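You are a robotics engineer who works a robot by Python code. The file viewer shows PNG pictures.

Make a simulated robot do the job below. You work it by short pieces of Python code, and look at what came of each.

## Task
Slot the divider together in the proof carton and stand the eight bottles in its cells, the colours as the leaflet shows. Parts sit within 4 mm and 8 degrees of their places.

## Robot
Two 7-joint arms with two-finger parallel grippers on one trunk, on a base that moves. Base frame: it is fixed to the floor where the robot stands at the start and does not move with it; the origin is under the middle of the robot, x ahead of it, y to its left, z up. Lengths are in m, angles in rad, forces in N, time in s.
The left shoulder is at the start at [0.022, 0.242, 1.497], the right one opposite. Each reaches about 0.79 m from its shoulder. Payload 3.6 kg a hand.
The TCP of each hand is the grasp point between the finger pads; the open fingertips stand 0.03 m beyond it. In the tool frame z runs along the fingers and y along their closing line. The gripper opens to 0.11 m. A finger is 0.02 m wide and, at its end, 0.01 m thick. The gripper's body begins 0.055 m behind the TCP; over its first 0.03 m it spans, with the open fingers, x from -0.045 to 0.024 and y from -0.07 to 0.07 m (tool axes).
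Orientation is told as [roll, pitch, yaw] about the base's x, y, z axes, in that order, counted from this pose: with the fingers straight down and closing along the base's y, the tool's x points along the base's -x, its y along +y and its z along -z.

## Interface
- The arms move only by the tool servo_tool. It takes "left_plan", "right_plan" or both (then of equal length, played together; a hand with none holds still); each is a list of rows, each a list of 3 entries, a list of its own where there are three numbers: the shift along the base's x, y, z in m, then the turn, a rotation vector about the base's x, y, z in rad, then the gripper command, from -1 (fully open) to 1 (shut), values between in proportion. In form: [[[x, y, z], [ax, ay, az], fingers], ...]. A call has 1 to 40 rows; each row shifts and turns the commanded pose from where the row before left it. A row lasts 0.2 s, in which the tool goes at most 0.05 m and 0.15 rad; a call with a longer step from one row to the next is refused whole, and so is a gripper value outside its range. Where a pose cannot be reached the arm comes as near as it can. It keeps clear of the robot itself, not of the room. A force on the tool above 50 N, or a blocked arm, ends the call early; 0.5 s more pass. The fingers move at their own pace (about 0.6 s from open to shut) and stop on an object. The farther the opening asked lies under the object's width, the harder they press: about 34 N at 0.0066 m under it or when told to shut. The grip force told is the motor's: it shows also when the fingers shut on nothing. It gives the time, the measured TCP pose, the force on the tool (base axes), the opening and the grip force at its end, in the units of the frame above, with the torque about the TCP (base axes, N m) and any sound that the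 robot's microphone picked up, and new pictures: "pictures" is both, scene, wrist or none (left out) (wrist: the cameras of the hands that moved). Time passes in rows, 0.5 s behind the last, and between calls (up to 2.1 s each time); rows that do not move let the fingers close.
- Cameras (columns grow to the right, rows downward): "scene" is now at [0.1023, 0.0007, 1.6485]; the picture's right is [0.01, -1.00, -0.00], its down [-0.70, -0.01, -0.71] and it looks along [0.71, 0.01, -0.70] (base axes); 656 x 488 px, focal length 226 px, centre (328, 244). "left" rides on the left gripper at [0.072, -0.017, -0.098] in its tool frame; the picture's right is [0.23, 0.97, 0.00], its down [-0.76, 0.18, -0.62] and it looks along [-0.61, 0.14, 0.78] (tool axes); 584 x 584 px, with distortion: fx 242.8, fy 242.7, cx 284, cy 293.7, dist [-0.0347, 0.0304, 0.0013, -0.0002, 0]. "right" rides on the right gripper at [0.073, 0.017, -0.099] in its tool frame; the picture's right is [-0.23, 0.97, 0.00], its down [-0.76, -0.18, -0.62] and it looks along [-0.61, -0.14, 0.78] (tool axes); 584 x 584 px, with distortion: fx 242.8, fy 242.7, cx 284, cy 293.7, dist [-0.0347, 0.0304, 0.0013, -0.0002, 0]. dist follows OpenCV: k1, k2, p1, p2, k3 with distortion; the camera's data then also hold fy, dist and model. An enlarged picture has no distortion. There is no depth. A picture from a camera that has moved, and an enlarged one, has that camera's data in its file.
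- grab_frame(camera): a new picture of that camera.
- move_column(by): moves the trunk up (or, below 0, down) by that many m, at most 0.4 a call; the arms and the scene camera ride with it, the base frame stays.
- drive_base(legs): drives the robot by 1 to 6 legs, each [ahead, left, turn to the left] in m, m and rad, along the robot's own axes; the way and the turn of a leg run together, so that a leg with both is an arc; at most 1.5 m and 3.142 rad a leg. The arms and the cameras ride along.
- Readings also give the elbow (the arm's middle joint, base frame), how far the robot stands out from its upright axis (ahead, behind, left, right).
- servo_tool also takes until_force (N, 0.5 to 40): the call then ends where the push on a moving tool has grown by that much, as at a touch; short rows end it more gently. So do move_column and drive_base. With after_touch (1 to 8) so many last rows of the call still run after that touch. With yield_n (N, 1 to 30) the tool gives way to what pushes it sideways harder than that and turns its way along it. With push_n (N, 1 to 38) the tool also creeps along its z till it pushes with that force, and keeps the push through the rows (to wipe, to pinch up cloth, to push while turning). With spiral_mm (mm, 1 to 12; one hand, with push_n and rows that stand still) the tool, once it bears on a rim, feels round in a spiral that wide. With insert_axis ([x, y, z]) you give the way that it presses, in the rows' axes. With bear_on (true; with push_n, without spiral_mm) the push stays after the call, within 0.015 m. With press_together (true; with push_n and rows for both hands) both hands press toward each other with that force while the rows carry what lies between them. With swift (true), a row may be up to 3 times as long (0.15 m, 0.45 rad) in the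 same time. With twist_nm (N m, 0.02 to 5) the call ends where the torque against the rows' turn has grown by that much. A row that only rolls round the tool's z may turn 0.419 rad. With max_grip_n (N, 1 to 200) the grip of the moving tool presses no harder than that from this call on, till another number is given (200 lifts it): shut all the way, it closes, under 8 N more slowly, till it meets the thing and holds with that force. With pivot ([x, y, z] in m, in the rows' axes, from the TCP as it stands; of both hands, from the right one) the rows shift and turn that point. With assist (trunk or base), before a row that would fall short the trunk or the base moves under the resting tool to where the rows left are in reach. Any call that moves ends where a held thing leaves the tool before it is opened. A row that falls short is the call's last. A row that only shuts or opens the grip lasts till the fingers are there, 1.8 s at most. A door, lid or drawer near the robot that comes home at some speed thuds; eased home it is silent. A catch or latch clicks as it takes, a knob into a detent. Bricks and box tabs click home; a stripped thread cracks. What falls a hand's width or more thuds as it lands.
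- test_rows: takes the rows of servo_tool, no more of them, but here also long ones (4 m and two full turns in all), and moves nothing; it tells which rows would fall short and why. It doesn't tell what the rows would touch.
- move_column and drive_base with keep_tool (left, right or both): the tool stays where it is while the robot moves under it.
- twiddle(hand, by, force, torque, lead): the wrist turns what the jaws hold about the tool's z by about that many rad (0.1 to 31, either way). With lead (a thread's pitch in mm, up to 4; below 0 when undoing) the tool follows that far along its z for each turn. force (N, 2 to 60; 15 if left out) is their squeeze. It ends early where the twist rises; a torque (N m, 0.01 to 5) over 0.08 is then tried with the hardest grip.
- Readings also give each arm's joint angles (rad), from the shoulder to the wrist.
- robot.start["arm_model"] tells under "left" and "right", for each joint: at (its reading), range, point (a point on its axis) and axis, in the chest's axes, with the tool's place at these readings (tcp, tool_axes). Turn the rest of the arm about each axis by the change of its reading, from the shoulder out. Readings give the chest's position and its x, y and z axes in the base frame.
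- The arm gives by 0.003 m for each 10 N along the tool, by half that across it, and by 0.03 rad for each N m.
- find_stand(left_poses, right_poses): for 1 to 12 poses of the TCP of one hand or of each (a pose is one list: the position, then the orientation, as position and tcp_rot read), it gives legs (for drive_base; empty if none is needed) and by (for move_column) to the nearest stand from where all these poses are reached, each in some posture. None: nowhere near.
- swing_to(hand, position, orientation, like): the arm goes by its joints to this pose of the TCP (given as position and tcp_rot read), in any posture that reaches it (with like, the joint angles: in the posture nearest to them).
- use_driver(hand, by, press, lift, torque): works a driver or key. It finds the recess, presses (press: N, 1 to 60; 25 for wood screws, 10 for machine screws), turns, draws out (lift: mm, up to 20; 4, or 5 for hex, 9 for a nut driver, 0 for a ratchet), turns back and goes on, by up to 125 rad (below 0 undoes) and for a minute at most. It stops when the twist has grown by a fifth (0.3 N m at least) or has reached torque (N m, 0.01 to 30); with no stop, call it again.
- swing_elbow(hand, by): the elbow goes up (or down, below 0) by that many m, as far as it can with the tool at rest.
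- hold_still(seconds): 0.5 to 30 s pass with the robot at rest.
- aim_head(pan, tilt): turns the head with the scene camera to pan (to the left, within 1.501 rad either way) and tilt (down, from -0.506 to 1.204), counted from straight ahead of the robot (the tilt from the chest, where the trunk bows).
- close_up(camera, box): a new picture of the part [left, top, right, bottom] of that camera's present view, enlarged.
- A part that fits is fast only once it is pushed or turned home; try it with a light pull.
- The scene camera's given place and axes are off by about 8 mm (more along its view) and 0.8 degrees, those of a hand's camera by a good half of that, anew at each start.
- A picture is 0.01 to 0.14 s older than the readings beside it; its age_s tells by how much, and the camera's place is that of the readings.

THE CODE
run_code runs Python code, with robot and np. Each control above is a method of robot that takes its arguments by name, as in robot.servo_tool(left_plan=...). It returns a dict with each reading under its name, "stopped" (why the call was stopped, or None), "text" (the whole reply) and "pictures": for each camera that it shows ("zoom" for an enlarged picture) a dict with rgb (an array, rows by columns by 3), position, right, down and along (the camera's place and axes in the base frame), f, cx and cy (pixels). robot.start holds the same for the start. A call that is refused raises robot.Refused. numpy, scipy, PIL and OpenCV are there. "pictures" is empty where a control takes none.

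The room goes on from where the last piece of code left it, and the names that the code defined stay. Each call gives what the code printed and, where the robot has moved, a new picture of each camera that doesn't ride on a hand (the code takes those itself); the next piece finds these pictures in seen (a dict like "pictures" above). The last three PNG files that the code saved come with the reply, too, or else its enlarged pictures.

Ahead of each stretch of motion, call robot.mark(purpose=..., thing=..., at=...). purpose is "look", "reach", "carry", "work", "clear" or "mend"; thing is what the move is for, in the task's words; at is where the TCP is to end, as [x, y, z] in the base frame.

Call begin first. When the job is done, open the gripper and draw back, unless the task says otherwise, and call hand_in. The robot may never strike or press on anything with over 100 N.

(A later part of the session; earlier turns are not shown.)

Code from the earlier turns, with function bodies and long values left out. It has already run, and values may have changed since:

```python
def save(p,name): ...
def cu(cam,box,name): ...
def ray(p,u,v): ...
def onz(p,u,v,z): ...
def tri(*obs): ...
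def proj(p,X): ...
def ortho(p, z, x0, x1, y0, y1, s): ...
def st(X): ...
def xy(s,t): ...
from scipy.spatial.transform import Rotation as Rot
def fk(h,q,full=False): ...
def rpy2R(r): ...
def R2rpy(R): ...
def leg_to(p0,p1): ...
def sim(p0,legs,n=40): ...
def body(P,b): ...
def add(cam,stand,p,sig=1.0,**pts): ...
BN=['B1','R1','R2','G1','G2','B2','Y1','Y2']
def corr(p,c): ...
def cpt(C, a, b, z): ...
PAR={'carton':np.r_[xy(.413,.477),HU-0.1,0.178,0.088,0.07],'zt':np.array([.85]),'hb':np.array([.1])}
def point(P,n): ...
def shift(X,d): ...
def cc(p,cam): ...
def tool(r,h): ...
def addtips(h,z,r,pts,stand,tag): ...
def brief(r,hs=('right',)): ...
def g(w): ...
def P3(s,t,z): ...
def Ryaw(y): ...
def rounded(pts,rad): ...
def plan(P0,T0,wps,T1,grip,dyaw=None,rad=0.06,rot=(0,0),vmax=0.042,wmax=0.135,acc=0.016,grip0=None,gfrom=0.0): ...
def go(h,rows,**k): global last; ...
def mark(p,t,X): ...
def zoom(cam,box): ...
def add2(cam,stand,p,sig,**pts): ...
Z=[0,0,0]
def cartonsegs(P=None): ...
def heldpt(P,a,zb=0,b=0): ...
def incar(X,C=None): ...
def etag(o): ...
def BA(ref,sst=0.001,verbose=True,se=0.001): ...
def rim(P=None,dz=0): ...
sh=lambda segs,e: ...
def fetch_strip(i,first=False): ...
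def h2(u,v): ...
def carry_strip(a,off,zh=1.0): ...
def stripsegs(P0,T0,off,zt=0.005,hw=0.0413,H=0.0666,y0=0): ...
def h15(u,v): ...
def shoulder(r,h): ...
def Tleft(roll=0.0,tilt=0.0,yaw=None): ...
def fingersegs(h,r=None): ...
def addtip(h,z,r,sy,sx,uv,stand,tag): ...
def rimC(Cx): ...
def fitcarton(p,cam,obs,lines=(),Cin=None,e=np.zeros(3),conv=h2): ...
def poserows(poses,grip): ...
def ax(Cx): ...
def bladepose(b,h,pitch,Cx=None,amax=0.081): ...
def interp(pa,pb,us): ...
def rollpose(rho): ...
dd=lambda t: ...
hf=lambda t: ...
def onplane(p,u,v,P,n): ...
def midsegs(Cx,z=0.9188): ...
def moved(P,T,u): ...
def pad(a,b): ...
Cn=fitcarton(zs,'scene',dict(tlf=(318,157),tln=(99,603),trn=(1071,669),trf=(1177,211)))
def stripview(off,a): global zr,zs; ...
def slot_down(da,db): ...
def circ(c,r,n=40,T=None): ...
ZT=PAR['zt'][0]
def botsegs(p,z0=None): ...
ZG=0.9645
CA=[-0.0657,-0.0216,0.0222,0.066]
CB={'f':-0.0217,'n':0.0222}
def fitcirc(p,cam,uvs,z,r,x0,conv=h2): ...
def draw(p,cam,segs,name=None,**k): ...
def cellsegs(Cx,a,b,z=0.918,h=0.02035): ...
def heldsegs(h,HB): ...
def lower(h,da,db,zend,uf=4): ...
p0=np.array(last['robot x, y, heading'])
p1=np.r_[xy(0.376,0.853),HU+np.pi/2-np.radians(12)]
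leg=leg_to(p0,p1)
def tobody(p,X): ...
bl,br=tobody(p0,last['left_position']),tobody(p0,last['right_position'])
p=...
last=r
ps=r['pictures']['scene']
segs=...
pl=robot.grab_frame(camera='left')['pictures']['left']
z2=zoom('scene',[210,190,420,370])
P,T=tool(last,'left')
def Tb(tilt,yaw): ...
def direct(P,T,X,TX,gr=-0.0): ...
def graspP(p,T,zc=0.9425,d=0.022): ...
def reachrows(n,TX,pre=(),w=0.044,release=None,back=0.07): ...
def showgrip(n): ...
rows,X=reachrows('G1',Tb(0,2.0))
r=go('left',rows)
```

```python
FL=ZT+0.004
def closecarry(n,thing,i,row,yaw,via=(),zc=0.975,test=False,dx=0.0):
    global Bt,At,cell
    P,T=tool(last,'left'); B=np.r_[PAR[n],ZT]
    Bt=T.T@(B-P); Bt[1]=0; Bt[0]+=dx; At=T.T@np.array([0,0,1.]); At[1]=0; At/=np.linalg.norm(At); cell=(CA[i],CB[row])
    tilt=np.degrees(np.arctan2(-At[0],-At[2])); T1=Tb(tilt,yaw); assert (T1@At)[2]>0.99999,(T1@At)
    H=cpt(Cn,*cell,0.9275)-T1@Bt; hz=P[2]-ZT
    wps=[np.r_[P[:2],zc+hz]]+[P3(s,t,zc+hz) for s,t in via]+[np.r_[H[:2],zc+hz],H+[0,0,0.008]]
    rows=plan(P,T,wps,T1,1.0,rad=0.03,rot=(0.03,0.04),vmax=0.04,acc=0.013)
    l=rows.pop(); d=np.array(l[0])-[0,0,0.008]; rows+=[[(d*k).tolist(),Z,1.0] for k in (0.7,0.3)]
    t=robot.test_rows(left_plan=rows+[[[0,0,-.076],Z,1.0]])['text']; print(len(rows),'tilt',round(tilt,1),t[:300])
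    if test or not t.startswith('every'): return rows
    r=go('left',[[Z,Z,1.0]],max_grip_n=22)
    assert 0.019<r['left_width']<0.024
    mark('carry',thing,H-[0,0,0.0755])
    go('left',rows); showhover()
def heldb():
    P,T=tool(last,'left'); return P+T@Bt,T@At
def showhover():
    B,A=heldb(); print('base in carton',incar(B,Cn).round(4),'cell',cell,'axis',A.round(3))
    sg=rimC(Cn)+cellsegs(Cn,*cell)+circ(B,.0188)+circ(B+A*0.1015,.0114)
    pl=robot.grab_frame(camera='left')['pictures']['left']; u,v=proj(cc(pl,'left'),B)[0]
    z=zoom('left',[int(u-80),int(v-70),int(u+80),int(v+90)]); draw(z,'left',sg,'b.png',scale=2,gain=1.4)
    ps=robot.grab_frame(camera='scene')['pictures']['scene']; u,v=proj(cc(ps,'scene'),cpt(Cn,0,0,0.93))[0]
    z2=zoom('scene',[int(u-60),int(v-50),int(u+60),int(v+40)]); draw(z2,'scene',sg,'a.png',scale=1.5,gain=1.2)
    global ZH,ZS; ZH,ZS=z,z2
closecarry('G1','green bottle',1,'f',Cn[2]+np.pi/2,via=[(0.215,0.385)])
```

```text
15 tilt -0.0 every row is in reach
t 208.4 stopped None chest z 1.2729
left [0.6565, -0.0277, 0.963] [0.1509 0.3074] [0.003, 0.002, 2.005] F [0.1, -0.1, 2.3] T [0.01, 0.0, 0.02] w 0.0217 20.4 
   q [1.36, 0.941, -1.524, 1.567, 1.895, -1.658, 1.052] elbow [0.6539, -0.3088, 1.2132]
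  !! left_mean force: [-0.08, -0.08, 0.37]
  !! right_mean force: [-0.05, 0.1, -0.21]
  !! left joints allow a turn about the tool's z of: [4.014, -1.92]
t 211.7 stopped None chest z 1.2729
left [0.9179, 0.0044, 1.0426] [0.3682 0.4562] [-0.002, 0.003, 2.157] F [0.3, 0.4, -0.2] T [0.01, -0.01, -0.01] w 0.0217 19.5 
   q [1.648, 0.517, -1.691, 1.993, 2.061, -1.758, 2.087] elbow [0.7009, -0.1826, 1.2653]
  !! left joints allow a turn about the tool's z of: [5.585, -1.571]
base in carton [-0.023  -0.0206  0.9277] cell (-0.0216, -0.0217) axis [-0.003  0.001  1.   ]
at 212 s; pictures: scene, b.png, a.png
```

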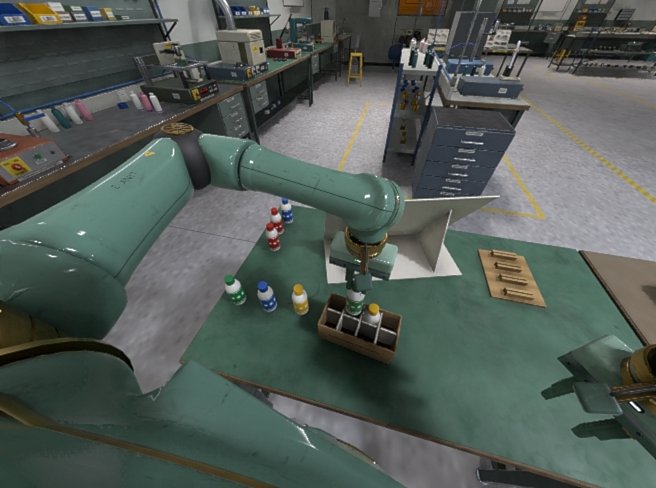

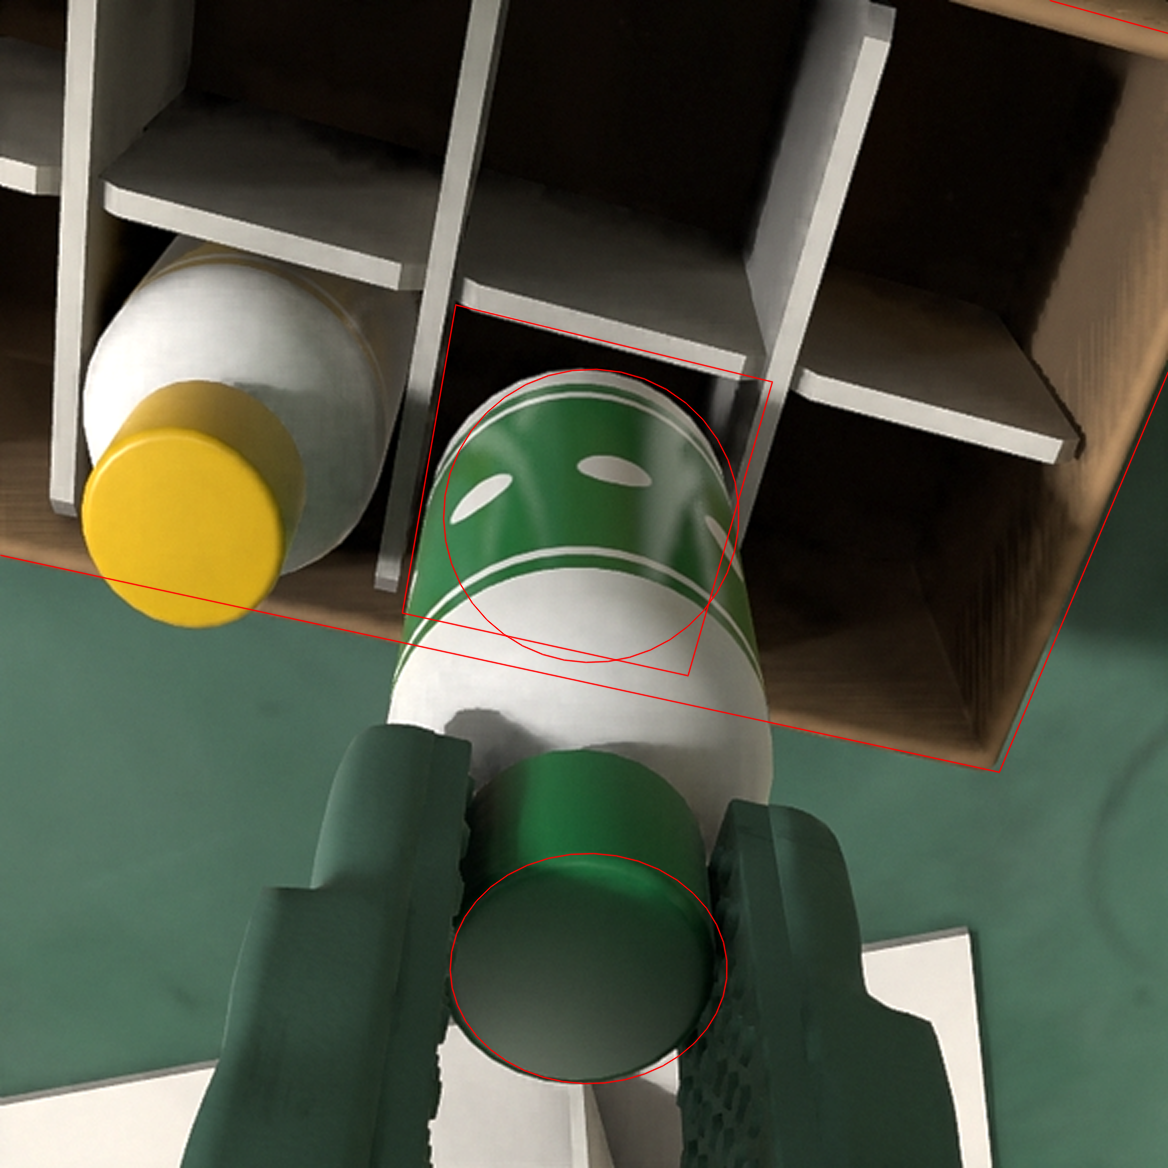

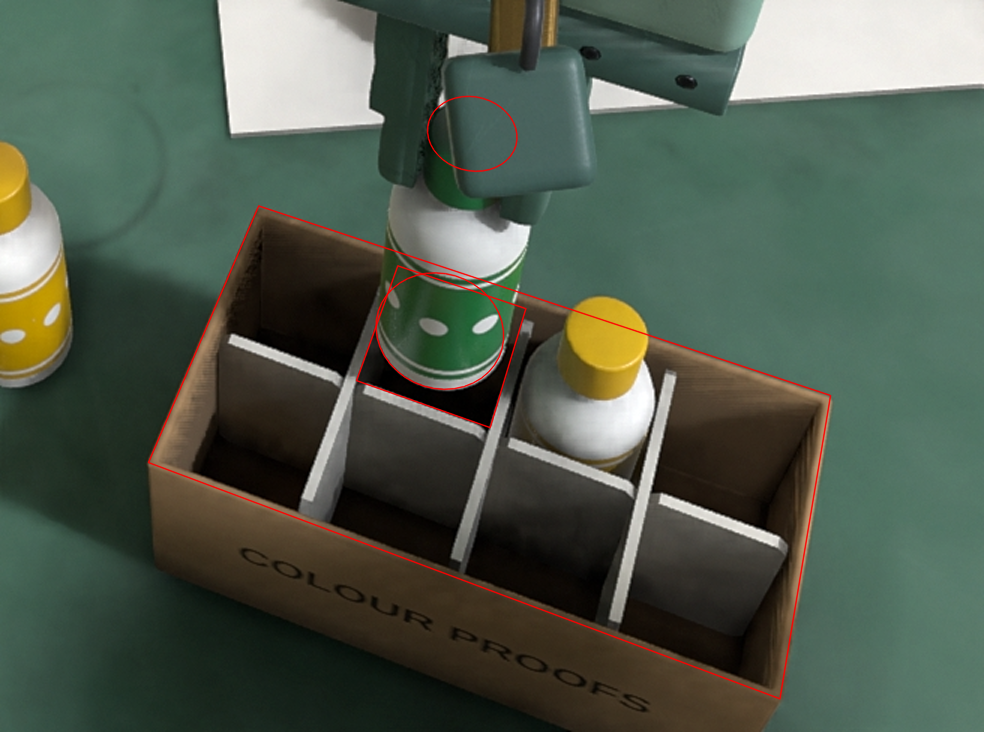

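```python
def seat(da,db,uf=3.5):
    B,A=heldb(); P,T=tool(last,'left')
    r=lower('left',da,db,P[2]-(B[2]-FL)-0.002,uf)
    B,A=heldb(); print('base in carton',incar(B,Cn).round(4),'above floor',round(B[2]-FL,4))
    sg=rimC(Cn)+cellsegs(Cn,*cell)
    z=zoom('left',[184,130,384,330]); draw(z,'left',sg+circ(B+A*0.1015,.0114),'b.png',scale=1.5,gain=1.4)
seat(0.0012,-0.0011)
```

```text
t 216.2 stopped stopped in row 19 (left hand): the force on the tool changed by as much as was asked; the commanded pose now lies on the row's line, as far along as the tool got chest z 1.2725
left [0.9191, 0.008, 0.9675] [0.3715 0.4543] [0.0, 0.005, 2.157] F [-0.4, -0.5, 1.7] T [-0.07, 0.04, 0.01] w 0.0217 19.9 
   q [1.466, 0.494, -1.724, 1.918, 1.843, -1.682, 2.033] elbow [0.7095, -0.1791, 1.214]
  !! left joints allow a turn about the tool's z of: [5.236, -1.047]
  !! stopped in row 19 (left hand): the force on the tool changed by as much as was asked; the commanded pose now lies on the row's line, as far along as the tool got
incar [-0.0202 -0.0214  0.9675]
base in carton [-0.0202 -0.0227  0.8526] above floor 0.0005
at 216 s; pictures: scene, b.png
```

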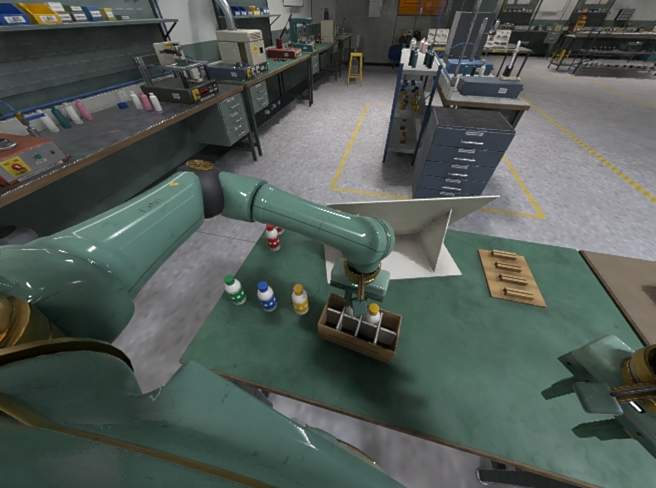

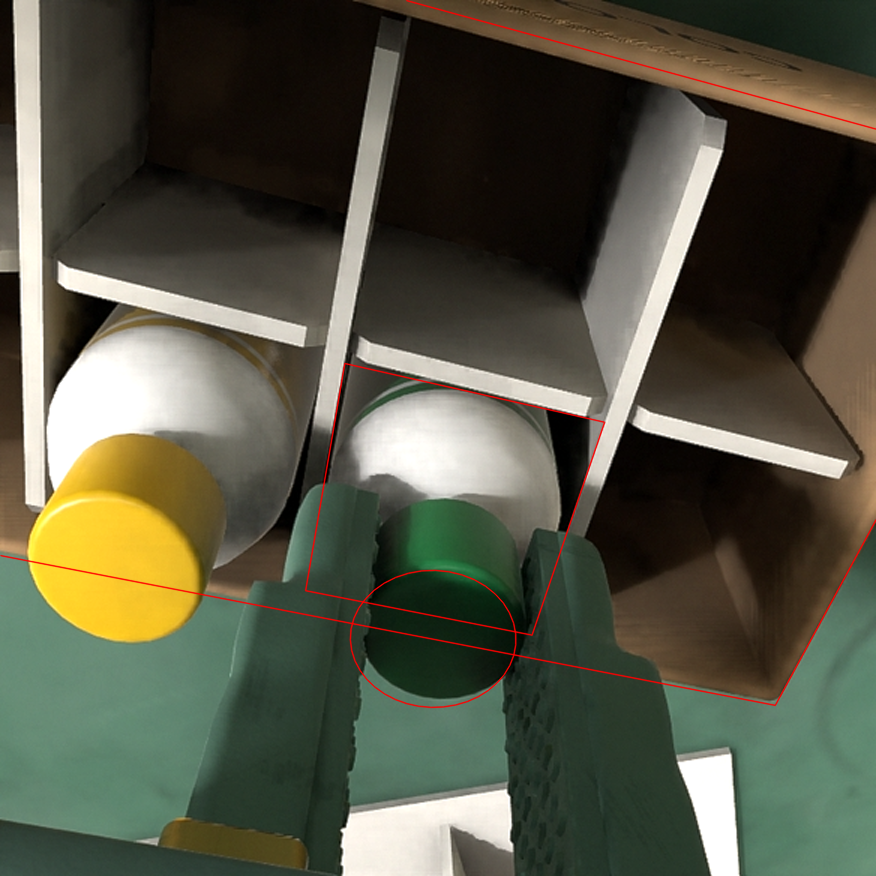

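```python
P,T=tool(last,'left')
# look ahead: both leaning grasps must also reach their cells
for n,tl,yw,i in [('R1',11,2.3,3),('B1',22,2.3,0)]:
    TX=Tb(tl,yw); X=graspP(PAR[n],TX); T1=Tb(tl,Cn[2]+np.pi/2); Y=graspP(cpt(Cn,CA[i],CB['f'],0),T1)+[0,0,0.004]
    W=P3(0.16,0.41,1.09)
    rr=[[[0,0,.07],Z,0]]+direct(P+[0,0,.07],T,X+[0,0,.07],TX)+[[[0,0,-.07],Z,0],[[0,0,.125],Z,0]]+direct(X+[0,0,.125],TX,W,TX)+direct(W,TX,Y+[0,0,.125],T1)+[[[0,0,-.125],Z,0]]
    print(n,robot.test_rows(left_plan=rr)['text'][:400])
def scenecheck():
    z2=zoom('scene',[210,180,420,370]); sg=rimC(Cn)
    for n in TODO: sg+=botsegs(PAR[n])
    draw(z2,'scene',sg,'a.png',scale=1.5,gain=1.2)
TODO=['R1','B1','R2','Y1','G2','B2']
rows,X=reachrows('R1',Tb(11,2.3),pre=[np.r_[P[:2],1.04],P3(0.15,0.42,1.045)],release=0.032)
print(len(rows),robot.test_rows(left_plan=rows)['text'][:200]); print(np.round([r_[0]+[r_[2]] for r_ in rows],3))
```

```text
R1 every row is in reach
B1 every row is in reach
21 every row is in reach
[[ 0.     0.     0.     0.418]
 [ 0.     0.     0.008  0.418]
 [ 0.     0.     0.02   0.418]
 [-0.004 -0.003  0.031  0.418]
 [-0.028 -0.018  0.015  0.2  ]
 [-0.033 -0.021  0.001  0.2  ]
 [-0.033 -0.021  0.001  0.2  ]
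 [-0.033 -0.021  0.001  0.2  ]
 [-0.033 -0.021  0.001  0.2  ]
 [-0.037 -0.008 -0.     0.2  ]
 [-0.036  0.013 -0.002  0.2  ]
 [-0.035  0.016 -0.002  0.2  ]
 [-0.035  0.016 -0.002  0.2  ]
 [-0.035  0.016 -0.002  0.2  ]
 [-0.035  0.016 -0.002  0.2  ]
 [-0.034  0.016 -0.007  0.2  ]
 [-0.015  0.009 -0.026  0.2  ]
 [-0.003  0.003 -0.019  0.2  ]
 [-0.001  0.002 -0.011  0.2  ]
 [-0.001  0.001 -0.006  0.2  ]
 [-0.     0.    -0.003  0.2  ]]
at 216 s; pictures: scene
```

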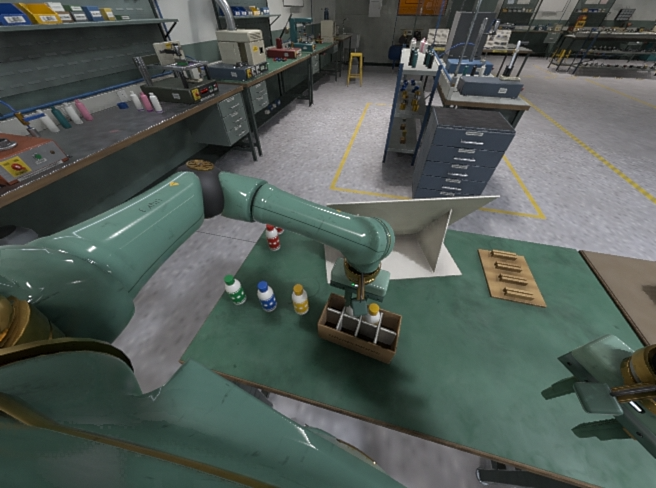

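```python
def goreach(rows,X,prev,thing,n):
    t=robot.test_rows(left_plan=rows)['text']; assert t.startswith('every'),t
    mark('clear',prev,tool(last,'left')[0]); r=robot.servo_tool(left_plan=rows[:1]); print('opened',r['left_width'],r['left_force'],r['stopped'])
    assert r['left_width']>0.028
    mark('reach',thing,X); go('left',rows[1:]); showgrip(n); scenecheck()
goreach(rows,X,'green bottle','red bottle','R1')
```

```text
opened 0.0315 [-0.5, -0.1, 0.2] None
t 221.2 stopped None chest z 1.2725
left [0.4878, 0.0065, 0.9643] [0.047  0.1701] [-0.001, -0.197, 2.3] F [0.0, -0.2, 0.3] T [-0.01, 0.02, -0.02] w 0.0435 0.2 
   q [1.384, 0.782, -1.473, 0.843, 1.834, -1.4, 0.682] elbow [0.6673, -0.2669, 1.2089]
  !! left joints allow a turn about the tool's z of: [3.665, -2.269]
err tool axes [-0.0015 -0.0002  0.0001]
at 221 s; pictures: scene, b.png, a.png
```

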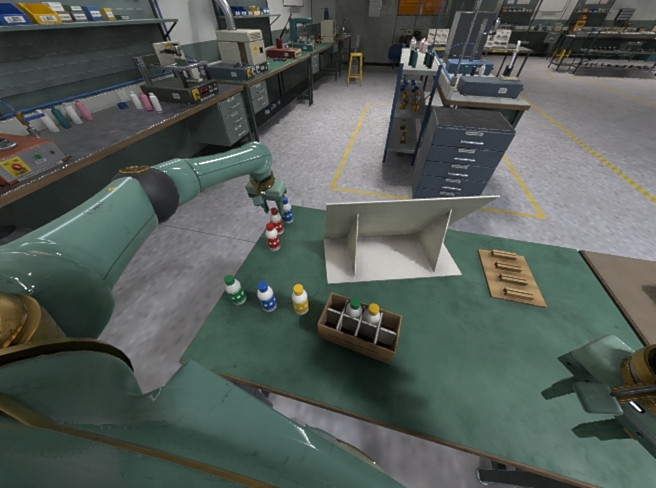

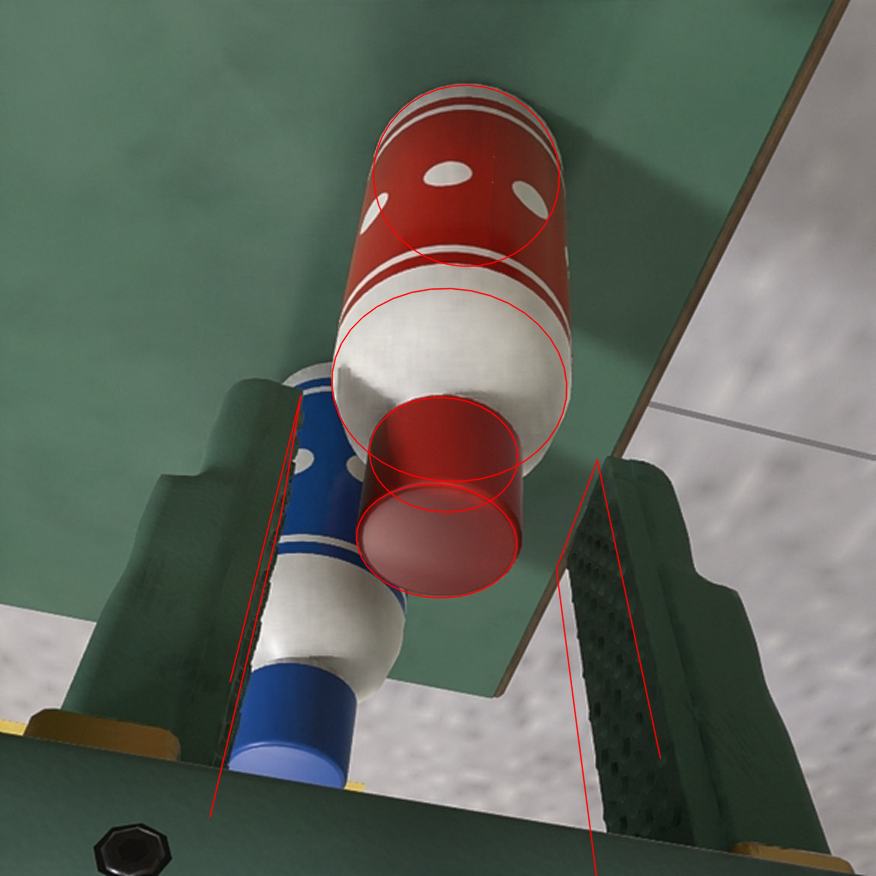

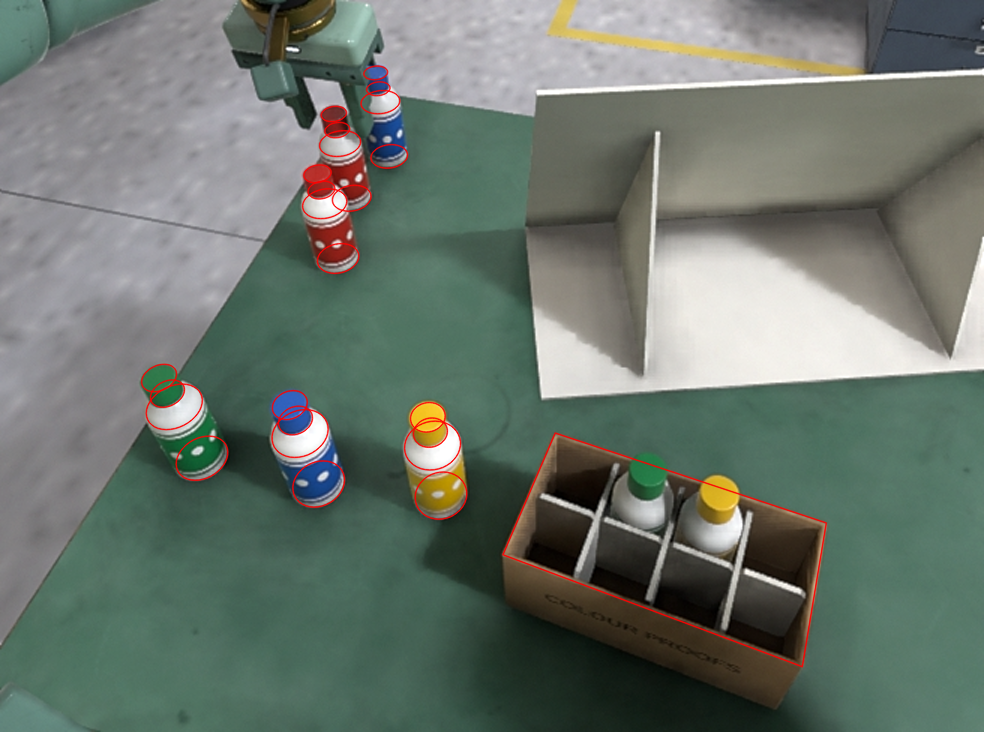

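```python
closecarry('R1','red bottle',3,'f',Cn[2]+np.pi/2,via=[(0.19,0.39)],zc=0.99)
```

```text
22 tilt 11.3 every row is in reach
t 223.4 stopped None chest z 1.2725
left [0.489, 0.0051, 0.9657] [0.047 0.172] [0.001, -0.195, 2.301] F [0.0, -0.6, 0.0] T [-0.02, -0.01, -0.04] w 0.0214 19.7 
   q [1.384, 0.785, -1.473, 0.848, 1.834, -1.403, 0.688] elbow [0.6673, -0.2669, 1.2089]
  !! left_mean force: [0.1, 0.03, 0.04]
  !! right_mean force: [0.0, -0.01, 0.05]
  !! left joints allow a turn about the tool's z of: [3.665, -2.269]
t 228.3 stopped None chest z 1.2726
left [0.9915, 0.0526, 1.0438] [0.4553 0.4687] [-0.004, -0.202, 2.164] F [-0.3, -0.6, 0.5] T [0.05, -0.05, -0.01] w 0.0214 20.1 
   q [1.693, 0.229, -1.742, 1.918, 1.885, -1.731, 2.321] elbow [0.7635, -0.1185, 1.2805]
  !! left joints allow a turn about the tool's z of: [5.76, -0.698]
base in carton [ 0.0652 -0.0215  0.9276] cell (0.066, -0.0217) axis [-0.    -0.006  1.   ]
at 228 s; pictures: scene, b.png, a.png
```

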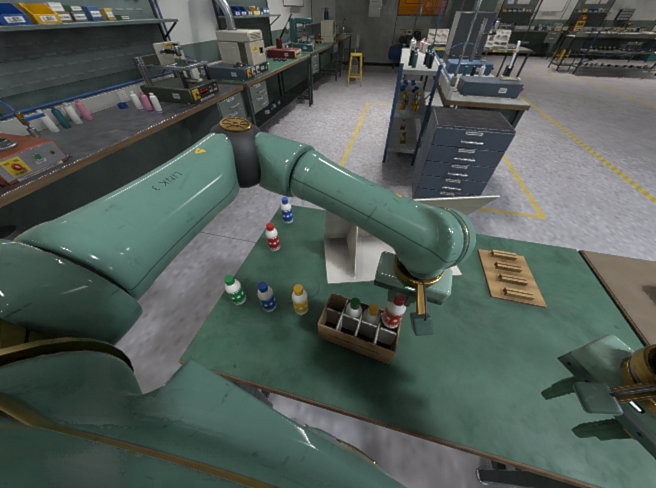

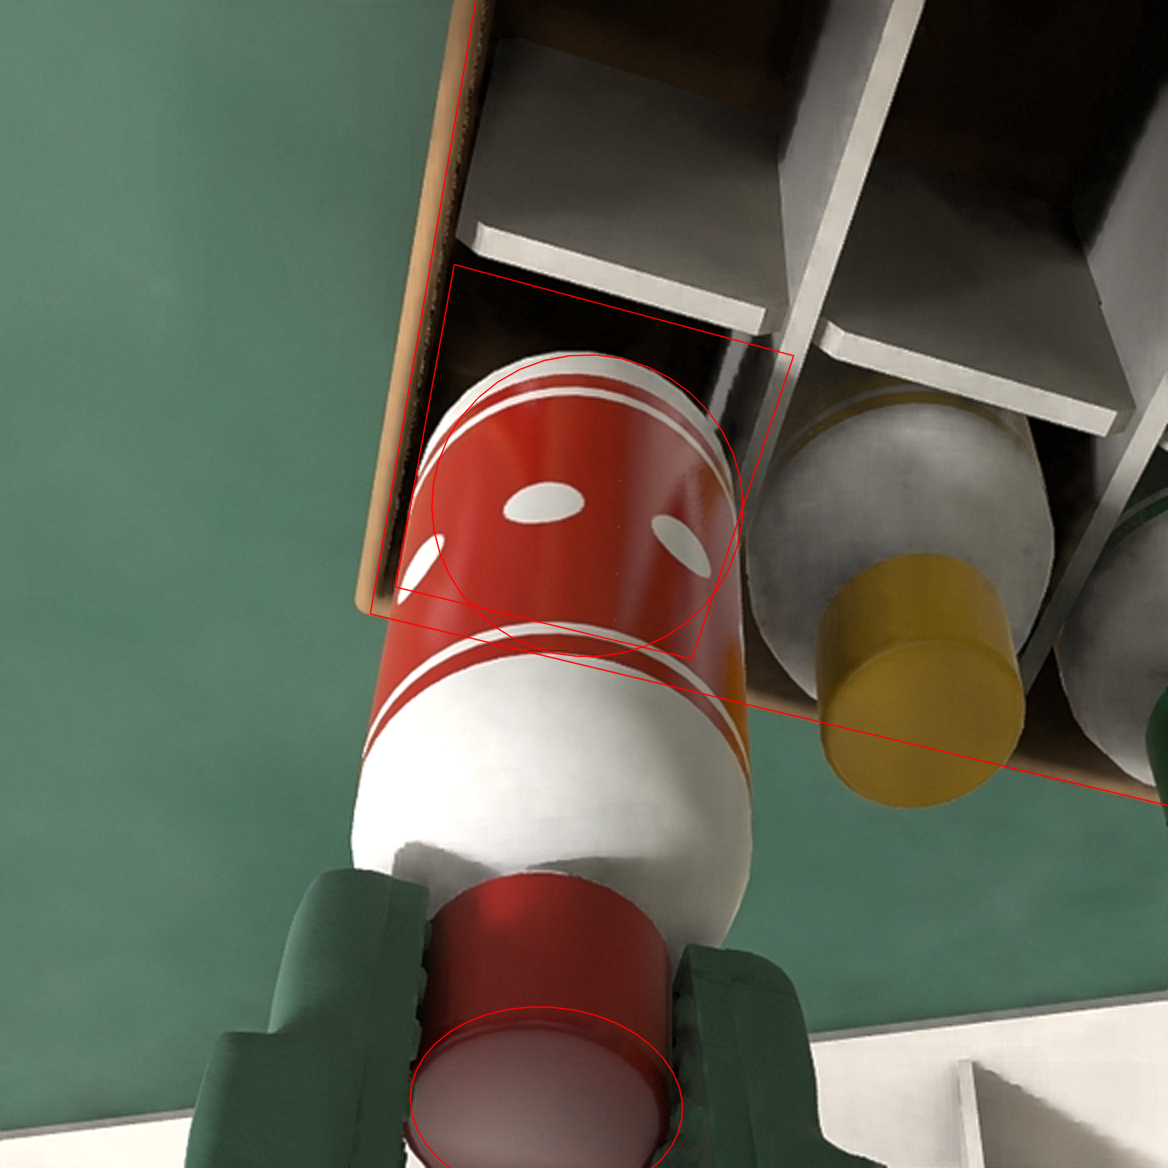

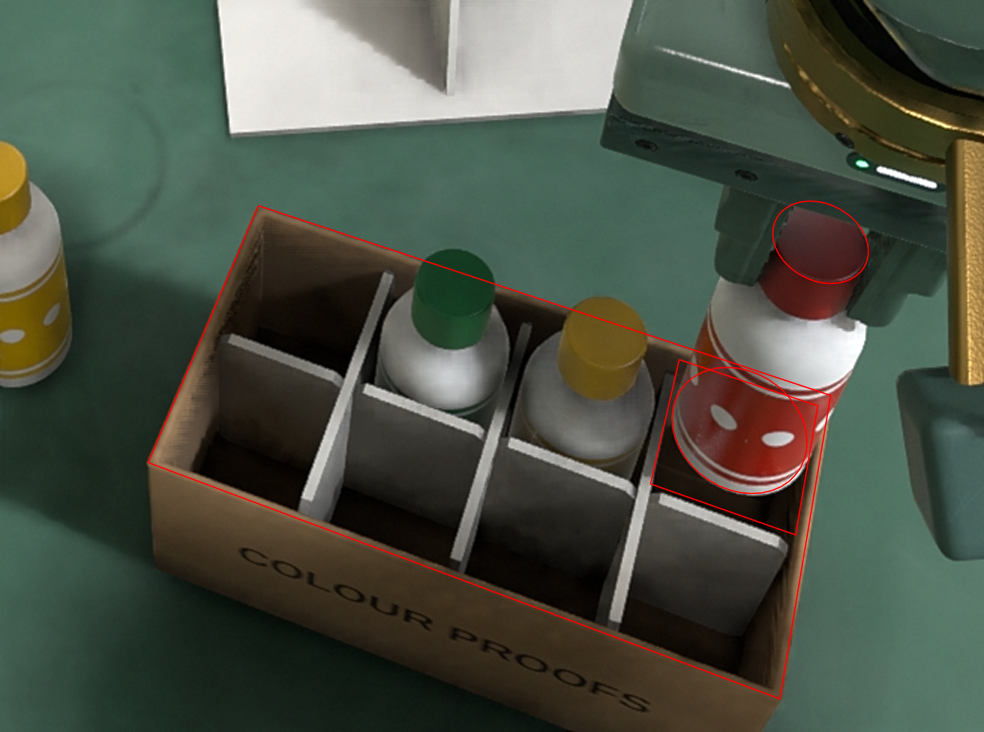

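```python
seat(0.0008,0.0007)
```

```text
t 233.0 stopped stopped in row 19 (left hand): the force on the tool changed by as much as was asked; the commanded pose now lies on the row's line, as far along as the tool got chest z 1.273
left [0.9922, 0.0525, 0.969] [0.4557 0.4692] [-0.002, -0.2, 2.164] F [-0.1, 0.2, 1.1] T [-0.05, 0.04, 0.0] w 0.0214 20.3 
   q [1.513, 0.211, -1.808, 1.848, 1.667, -1.667, 2.292] elbow [0.7682, -0.1171, 1.2227]
  !! left joints allow a turn about the tool's z of: [5.236, -0.698]
  !! stopped in row 19 (left hand): the force on the tool changed by as much as was asked; the commanded pose now lies on the row's line, as far along as the tool got
incar [ 0.0653 -0.0176  0.969 ]
base in carton [ 0.0655 -0.0208  0.8528] above floor 0.0007
at 233 s; pictures: scene, b.png
```

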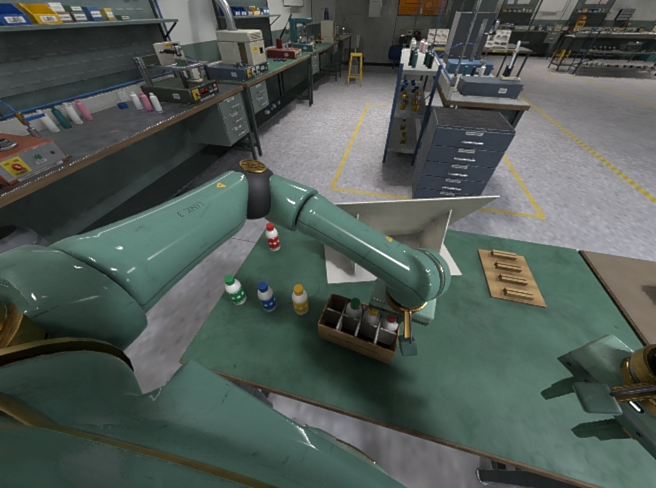

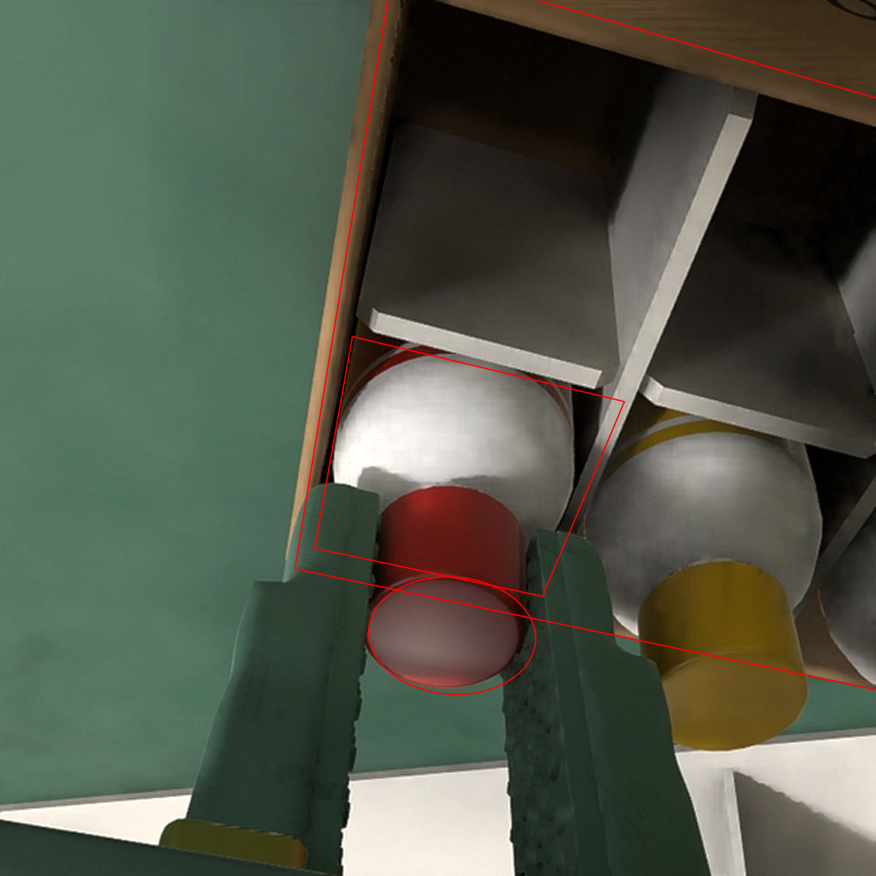

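```python
def graspP(p,T,zc=0.9432,d=0.022): return np.r_[p[:2],zc]-T[:,2]*d
P,T=tool(last,'left'); TODO.remove('R1')
rows,X=reachrows('B1',Tb(22,2.33),pre=[np.r_[P[:2],1.045],P3(0.15,0.42,1.045)],release=0.032)
goreach(rows,X,'red bottle','blue bottle','B1')
```

```text
opened 0.0316 [-0.4, -0.4, -0.3] None
t 238.5 stopped None chest z 1.2726
left [0.4572, 0.0604, 0.962] [0.0597 0.1095] [-0.005, -0.38, 2.332] F [0.1, -0.1, 0.0] T [-0.01, -0.02, -0.01] w 0.0433 0.1 
   q [1.4, 0.538, -1.487, 0.405, 1.801, -1.145, 0.428] elbow [0.6988, -0.1955, 1.2016]
  !! left joints allow a turn about the tool's z of: [3.316, -2.618]
err tool axes [0.0021 0.0008 0.0009]
at 239 s; pictures: scene, b.png, a.png
```

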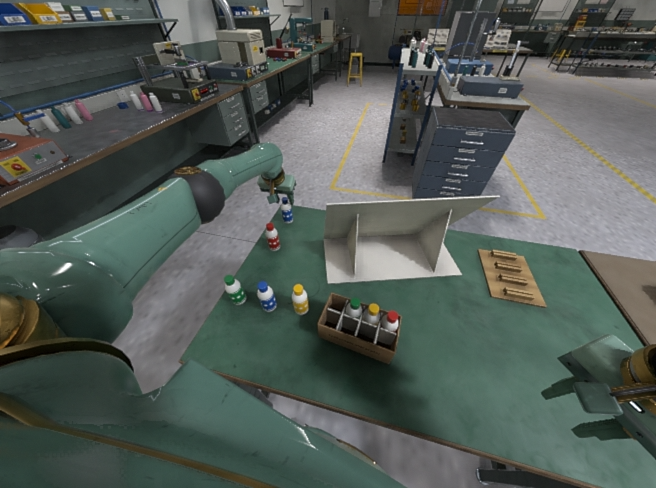

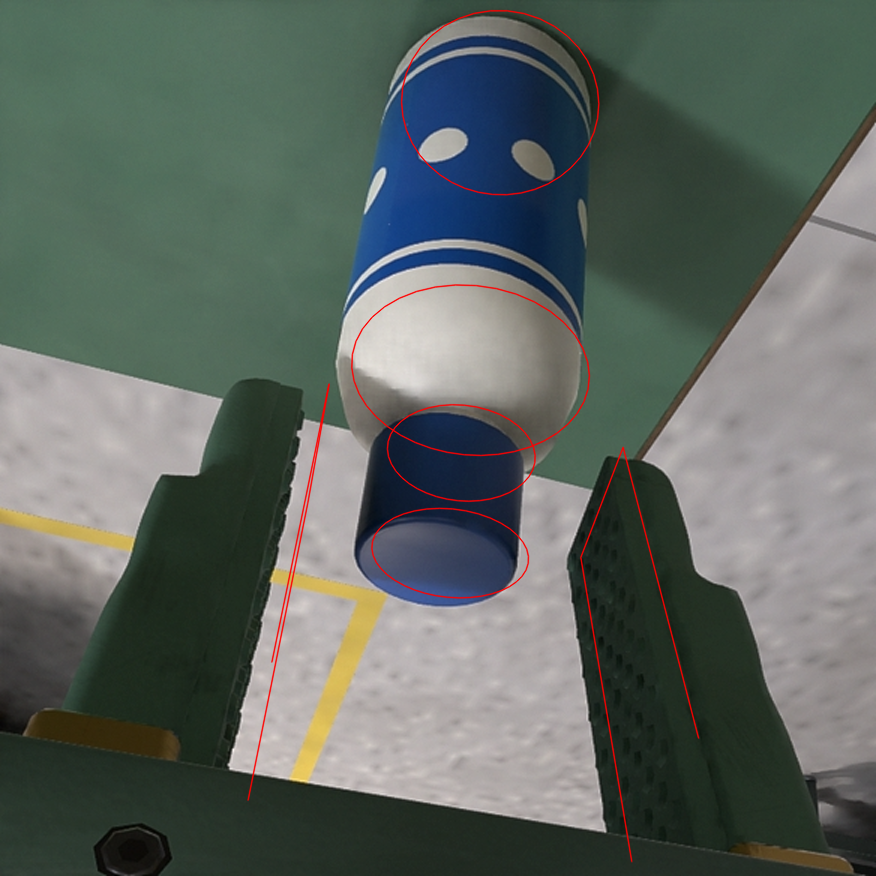

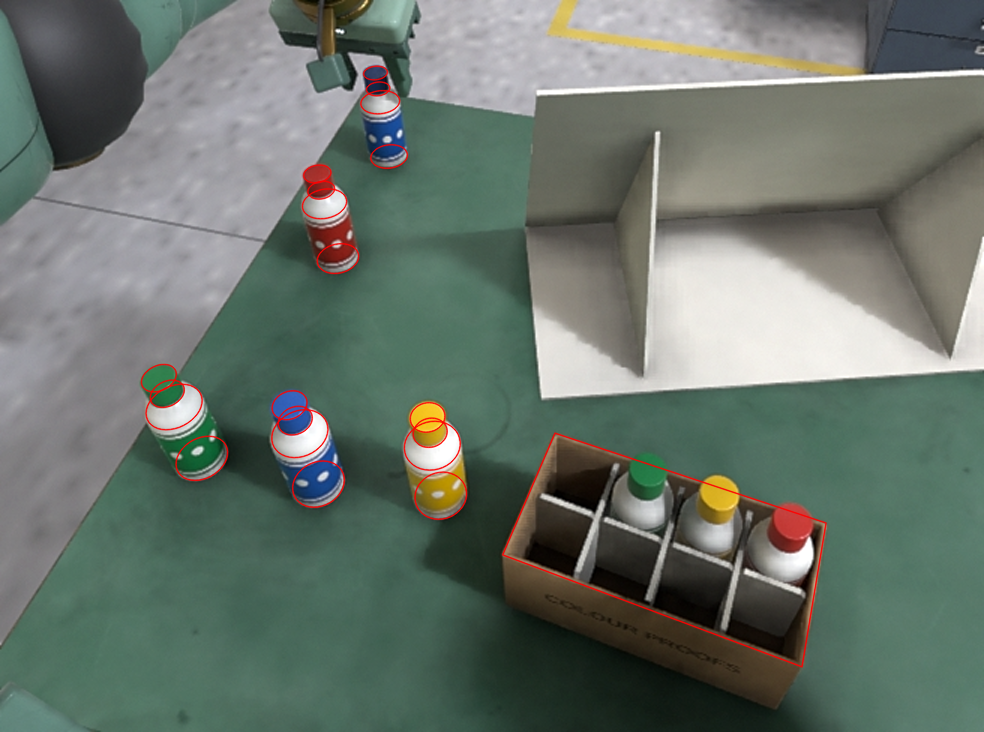

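```python
closecarry('B1','blue bottle',0,'f',2.25,via=[(0.17,0.39)],zc=0.985)
```

```text
20 tilt 21.8 every row is in reach
t 239.9 stopped None chest z 1.2727
left [0.4572, 0.0608, 0.9621] [0.06   0.1092] [-0.001, -0.384, 2.33] F [0.1, -0.7, 1.8] T [0.07, -0.01, -0.04] w 0.0217 19.5 
   q [1.4, 0.543, -1.489, 0.417, 1.792, -1.14, 0.436] elbow [0.6984, -0.1951, 1.2004]
  !! left_mean force: [0.1, 0.07, 0.24]
  !! right_mean force: [0.06, 0.05, 0.18]
  !! left joints allow a turn about the tool's z of: [3.316, -2.618]
t 244.3 stopped None chest z 1.2729
left [0.8877, -0.0236, 1.0434] [0.327  0.4572] [0.006, -0.384, 2.247] F [-0.6, -0.4, -0.5] T [0.0, -0.01, 0.0] w 0.0217 19.6 
   q [1.728, 0.614, -1.85, 2.323, 1.648, -1.794, 2.485] elbow [0.6853, -0.2089, 1.2846]
  !! left joints allow a turn about the tool's z of: [5.411, -0.524]
base in carton [-0.0654 -0.0229  0.9295] cell (-0.0657, -0.0217) axis [0.007 0.    1.   ]
at 244 s; pictures: scene, b.png, a.png
```

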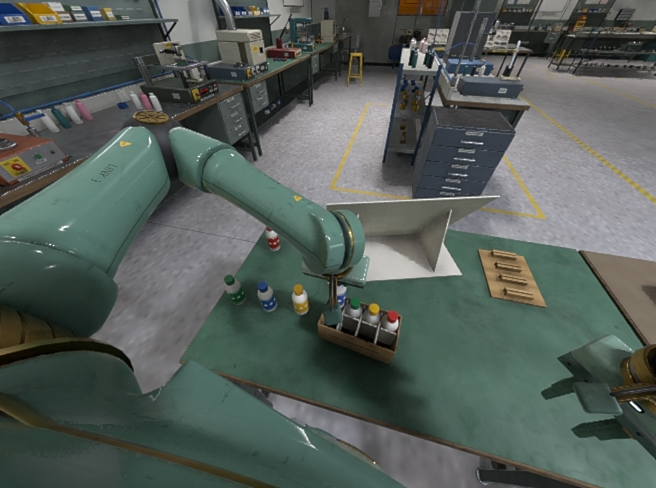

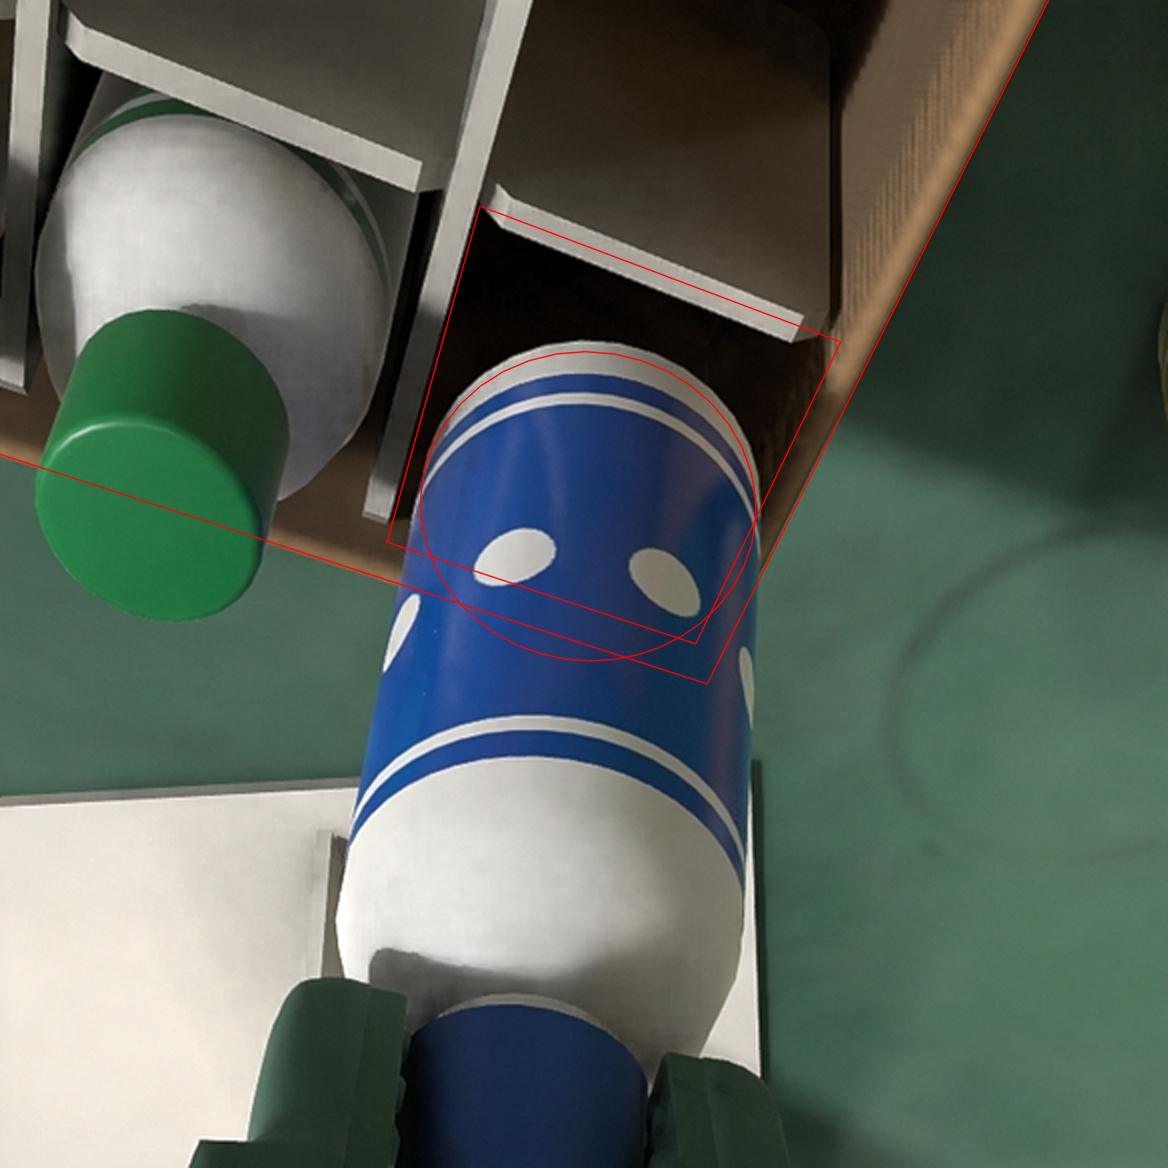

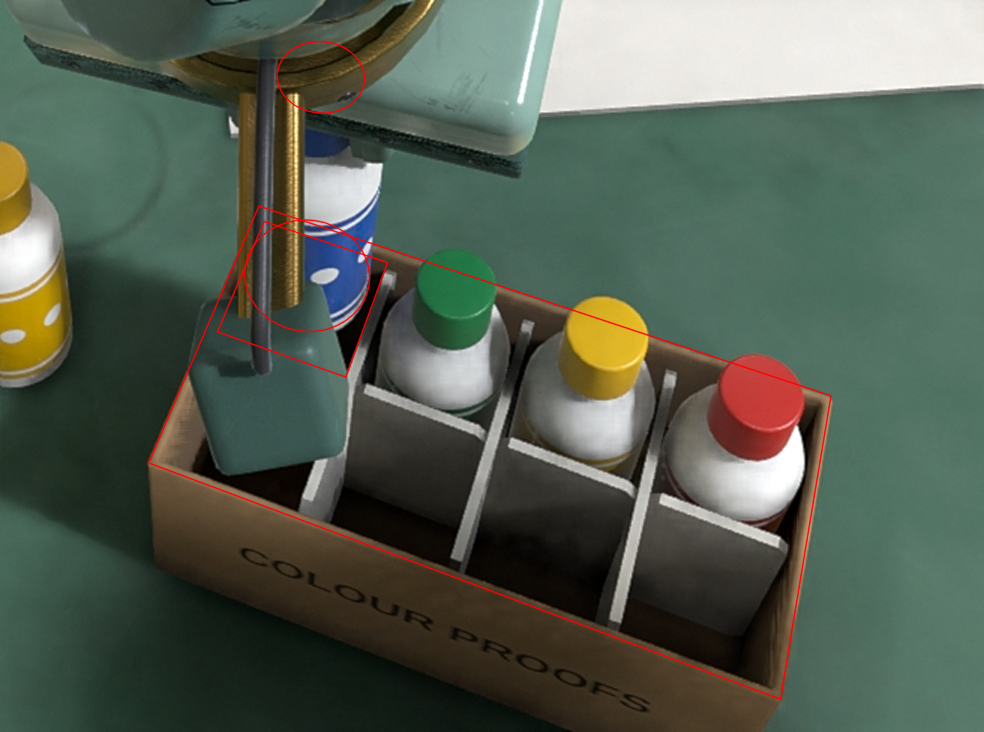

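```python
B,A=heldb(); sg=cellsegs(Cn,*cell)+circ(B,.0188)
ps=robot.grab_frame(camera='scene')['pictures']['scene']; u,v=proj(cc(ps,'scene'),B)[0]
z2=zoom('scene',[int(u-16),int(v-14),int(u+32),int(v+22)]); draw(z2,'scene',sg+rimC(Cn),'a.png',scale=1.5,gain=1.3)
pos=np.array([robot.grab_frame(camera='left')['pictures']['left']['position'] for i in range(6)]); print(pos, ZH['position'])
P,T=tool(last,'left'); print('cam from tcp reading',P+T@np.array([0.072,-0.017,-0.098]))
print(incar(cc(ZH,'left')['position'],Cn), incar(cc(z2,'scene')['position'],Cn))
c,e=fitcirc(ZH,'left',[(585,340),(520,354),(470,388),(650,352),(705,387),(741,435),(443,422)],0.9295,0.0188,B[:2]); print(incar(np.r_[c,0],Cn),e)
q=cc(ZH,'left')
for uv in [(503,226),(793,343),(415,192),(75,57),(478,215),(388,520),(527,10)]: print(uv,incar(onz(q,*h2(*uv),0.918),Cn))
```

```text
[[ 0.9661 -0.0925  1.1049]
 [ 0.9661 -0.0925  1.1049]
 [ 0.9661 -0.0925  1.1049]
 [ 0.9661 -0.0925  1.1049]
 [ 0.9661 -0.0925  1.1049]
 [ 0.9661 -0.0925  1.1049]] [ 0.9661 -0.0925  1.1049]
cam from tcp reading [ 0.9661 -0.0933  1.1072]
[-0.0356  0.0973  1.1095] [0.0144 0.2515 1.425 ]
[-0.0653 -0.0219  0.    ] 0.0001802319186263411
(503, 226) [-0.0482 -0.0024  0.918 ]
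(793, 343) [-0.0814 -0.0032  0.918 ]
(415, 192) [-0.0387 -0.0023  0.918 ]
(75, 57) [-0.004  -0.0017  0.918 ]
(478, 215) [-0.0455 -0.0023  0.918 ]
(388, 520) [-0.0448 -0.0392  0.918 ]
(527, 10) [-0.0448  0.0166  0.918 ]
at 244 s; pictures: a.png
```

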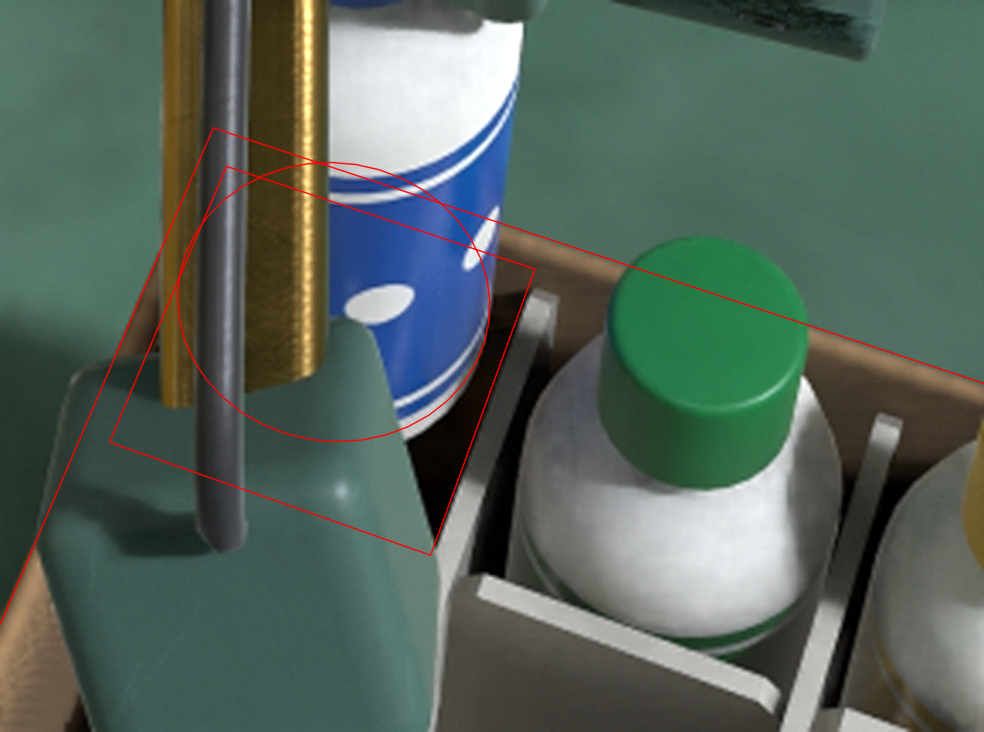

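```python
seat(-0.0005,0.0002)
```

```text
t 248.6 stopped stopped in row 19 (left hand): the force on the tool changed by as much as was asked; the commanded pose now lies on the row's line, as far along as the tool got chest z 1.2728
left [0.8868, -0.0242, 0.9672] [0.326  0.4571] [0.006, -0.384, 2.247] F [-0.3, -0.1, 1.4] T [0.01, -0.02, -0.02] w 0.0217 20.0 
   q [1.531, 0.593, -1.929, 2.236, 1.381, -1.728, 2.47] elbow [0.6876, -0.2087, 1.2297]
  !! left joints allow a turn about the tool's z of: [5.585, -0.524]
  !! stopped in row 19 (left hand): the force on the tool changed by as much as was asked; the commanded pose now lies on the row's line, as far along as the tool got
incar [-0.065  -0.0127  0.9672]
base in carton [-0.0665 -0.0229  0.8533] above floor 0.0012
at 249 s; pictures: scene, b.png
```

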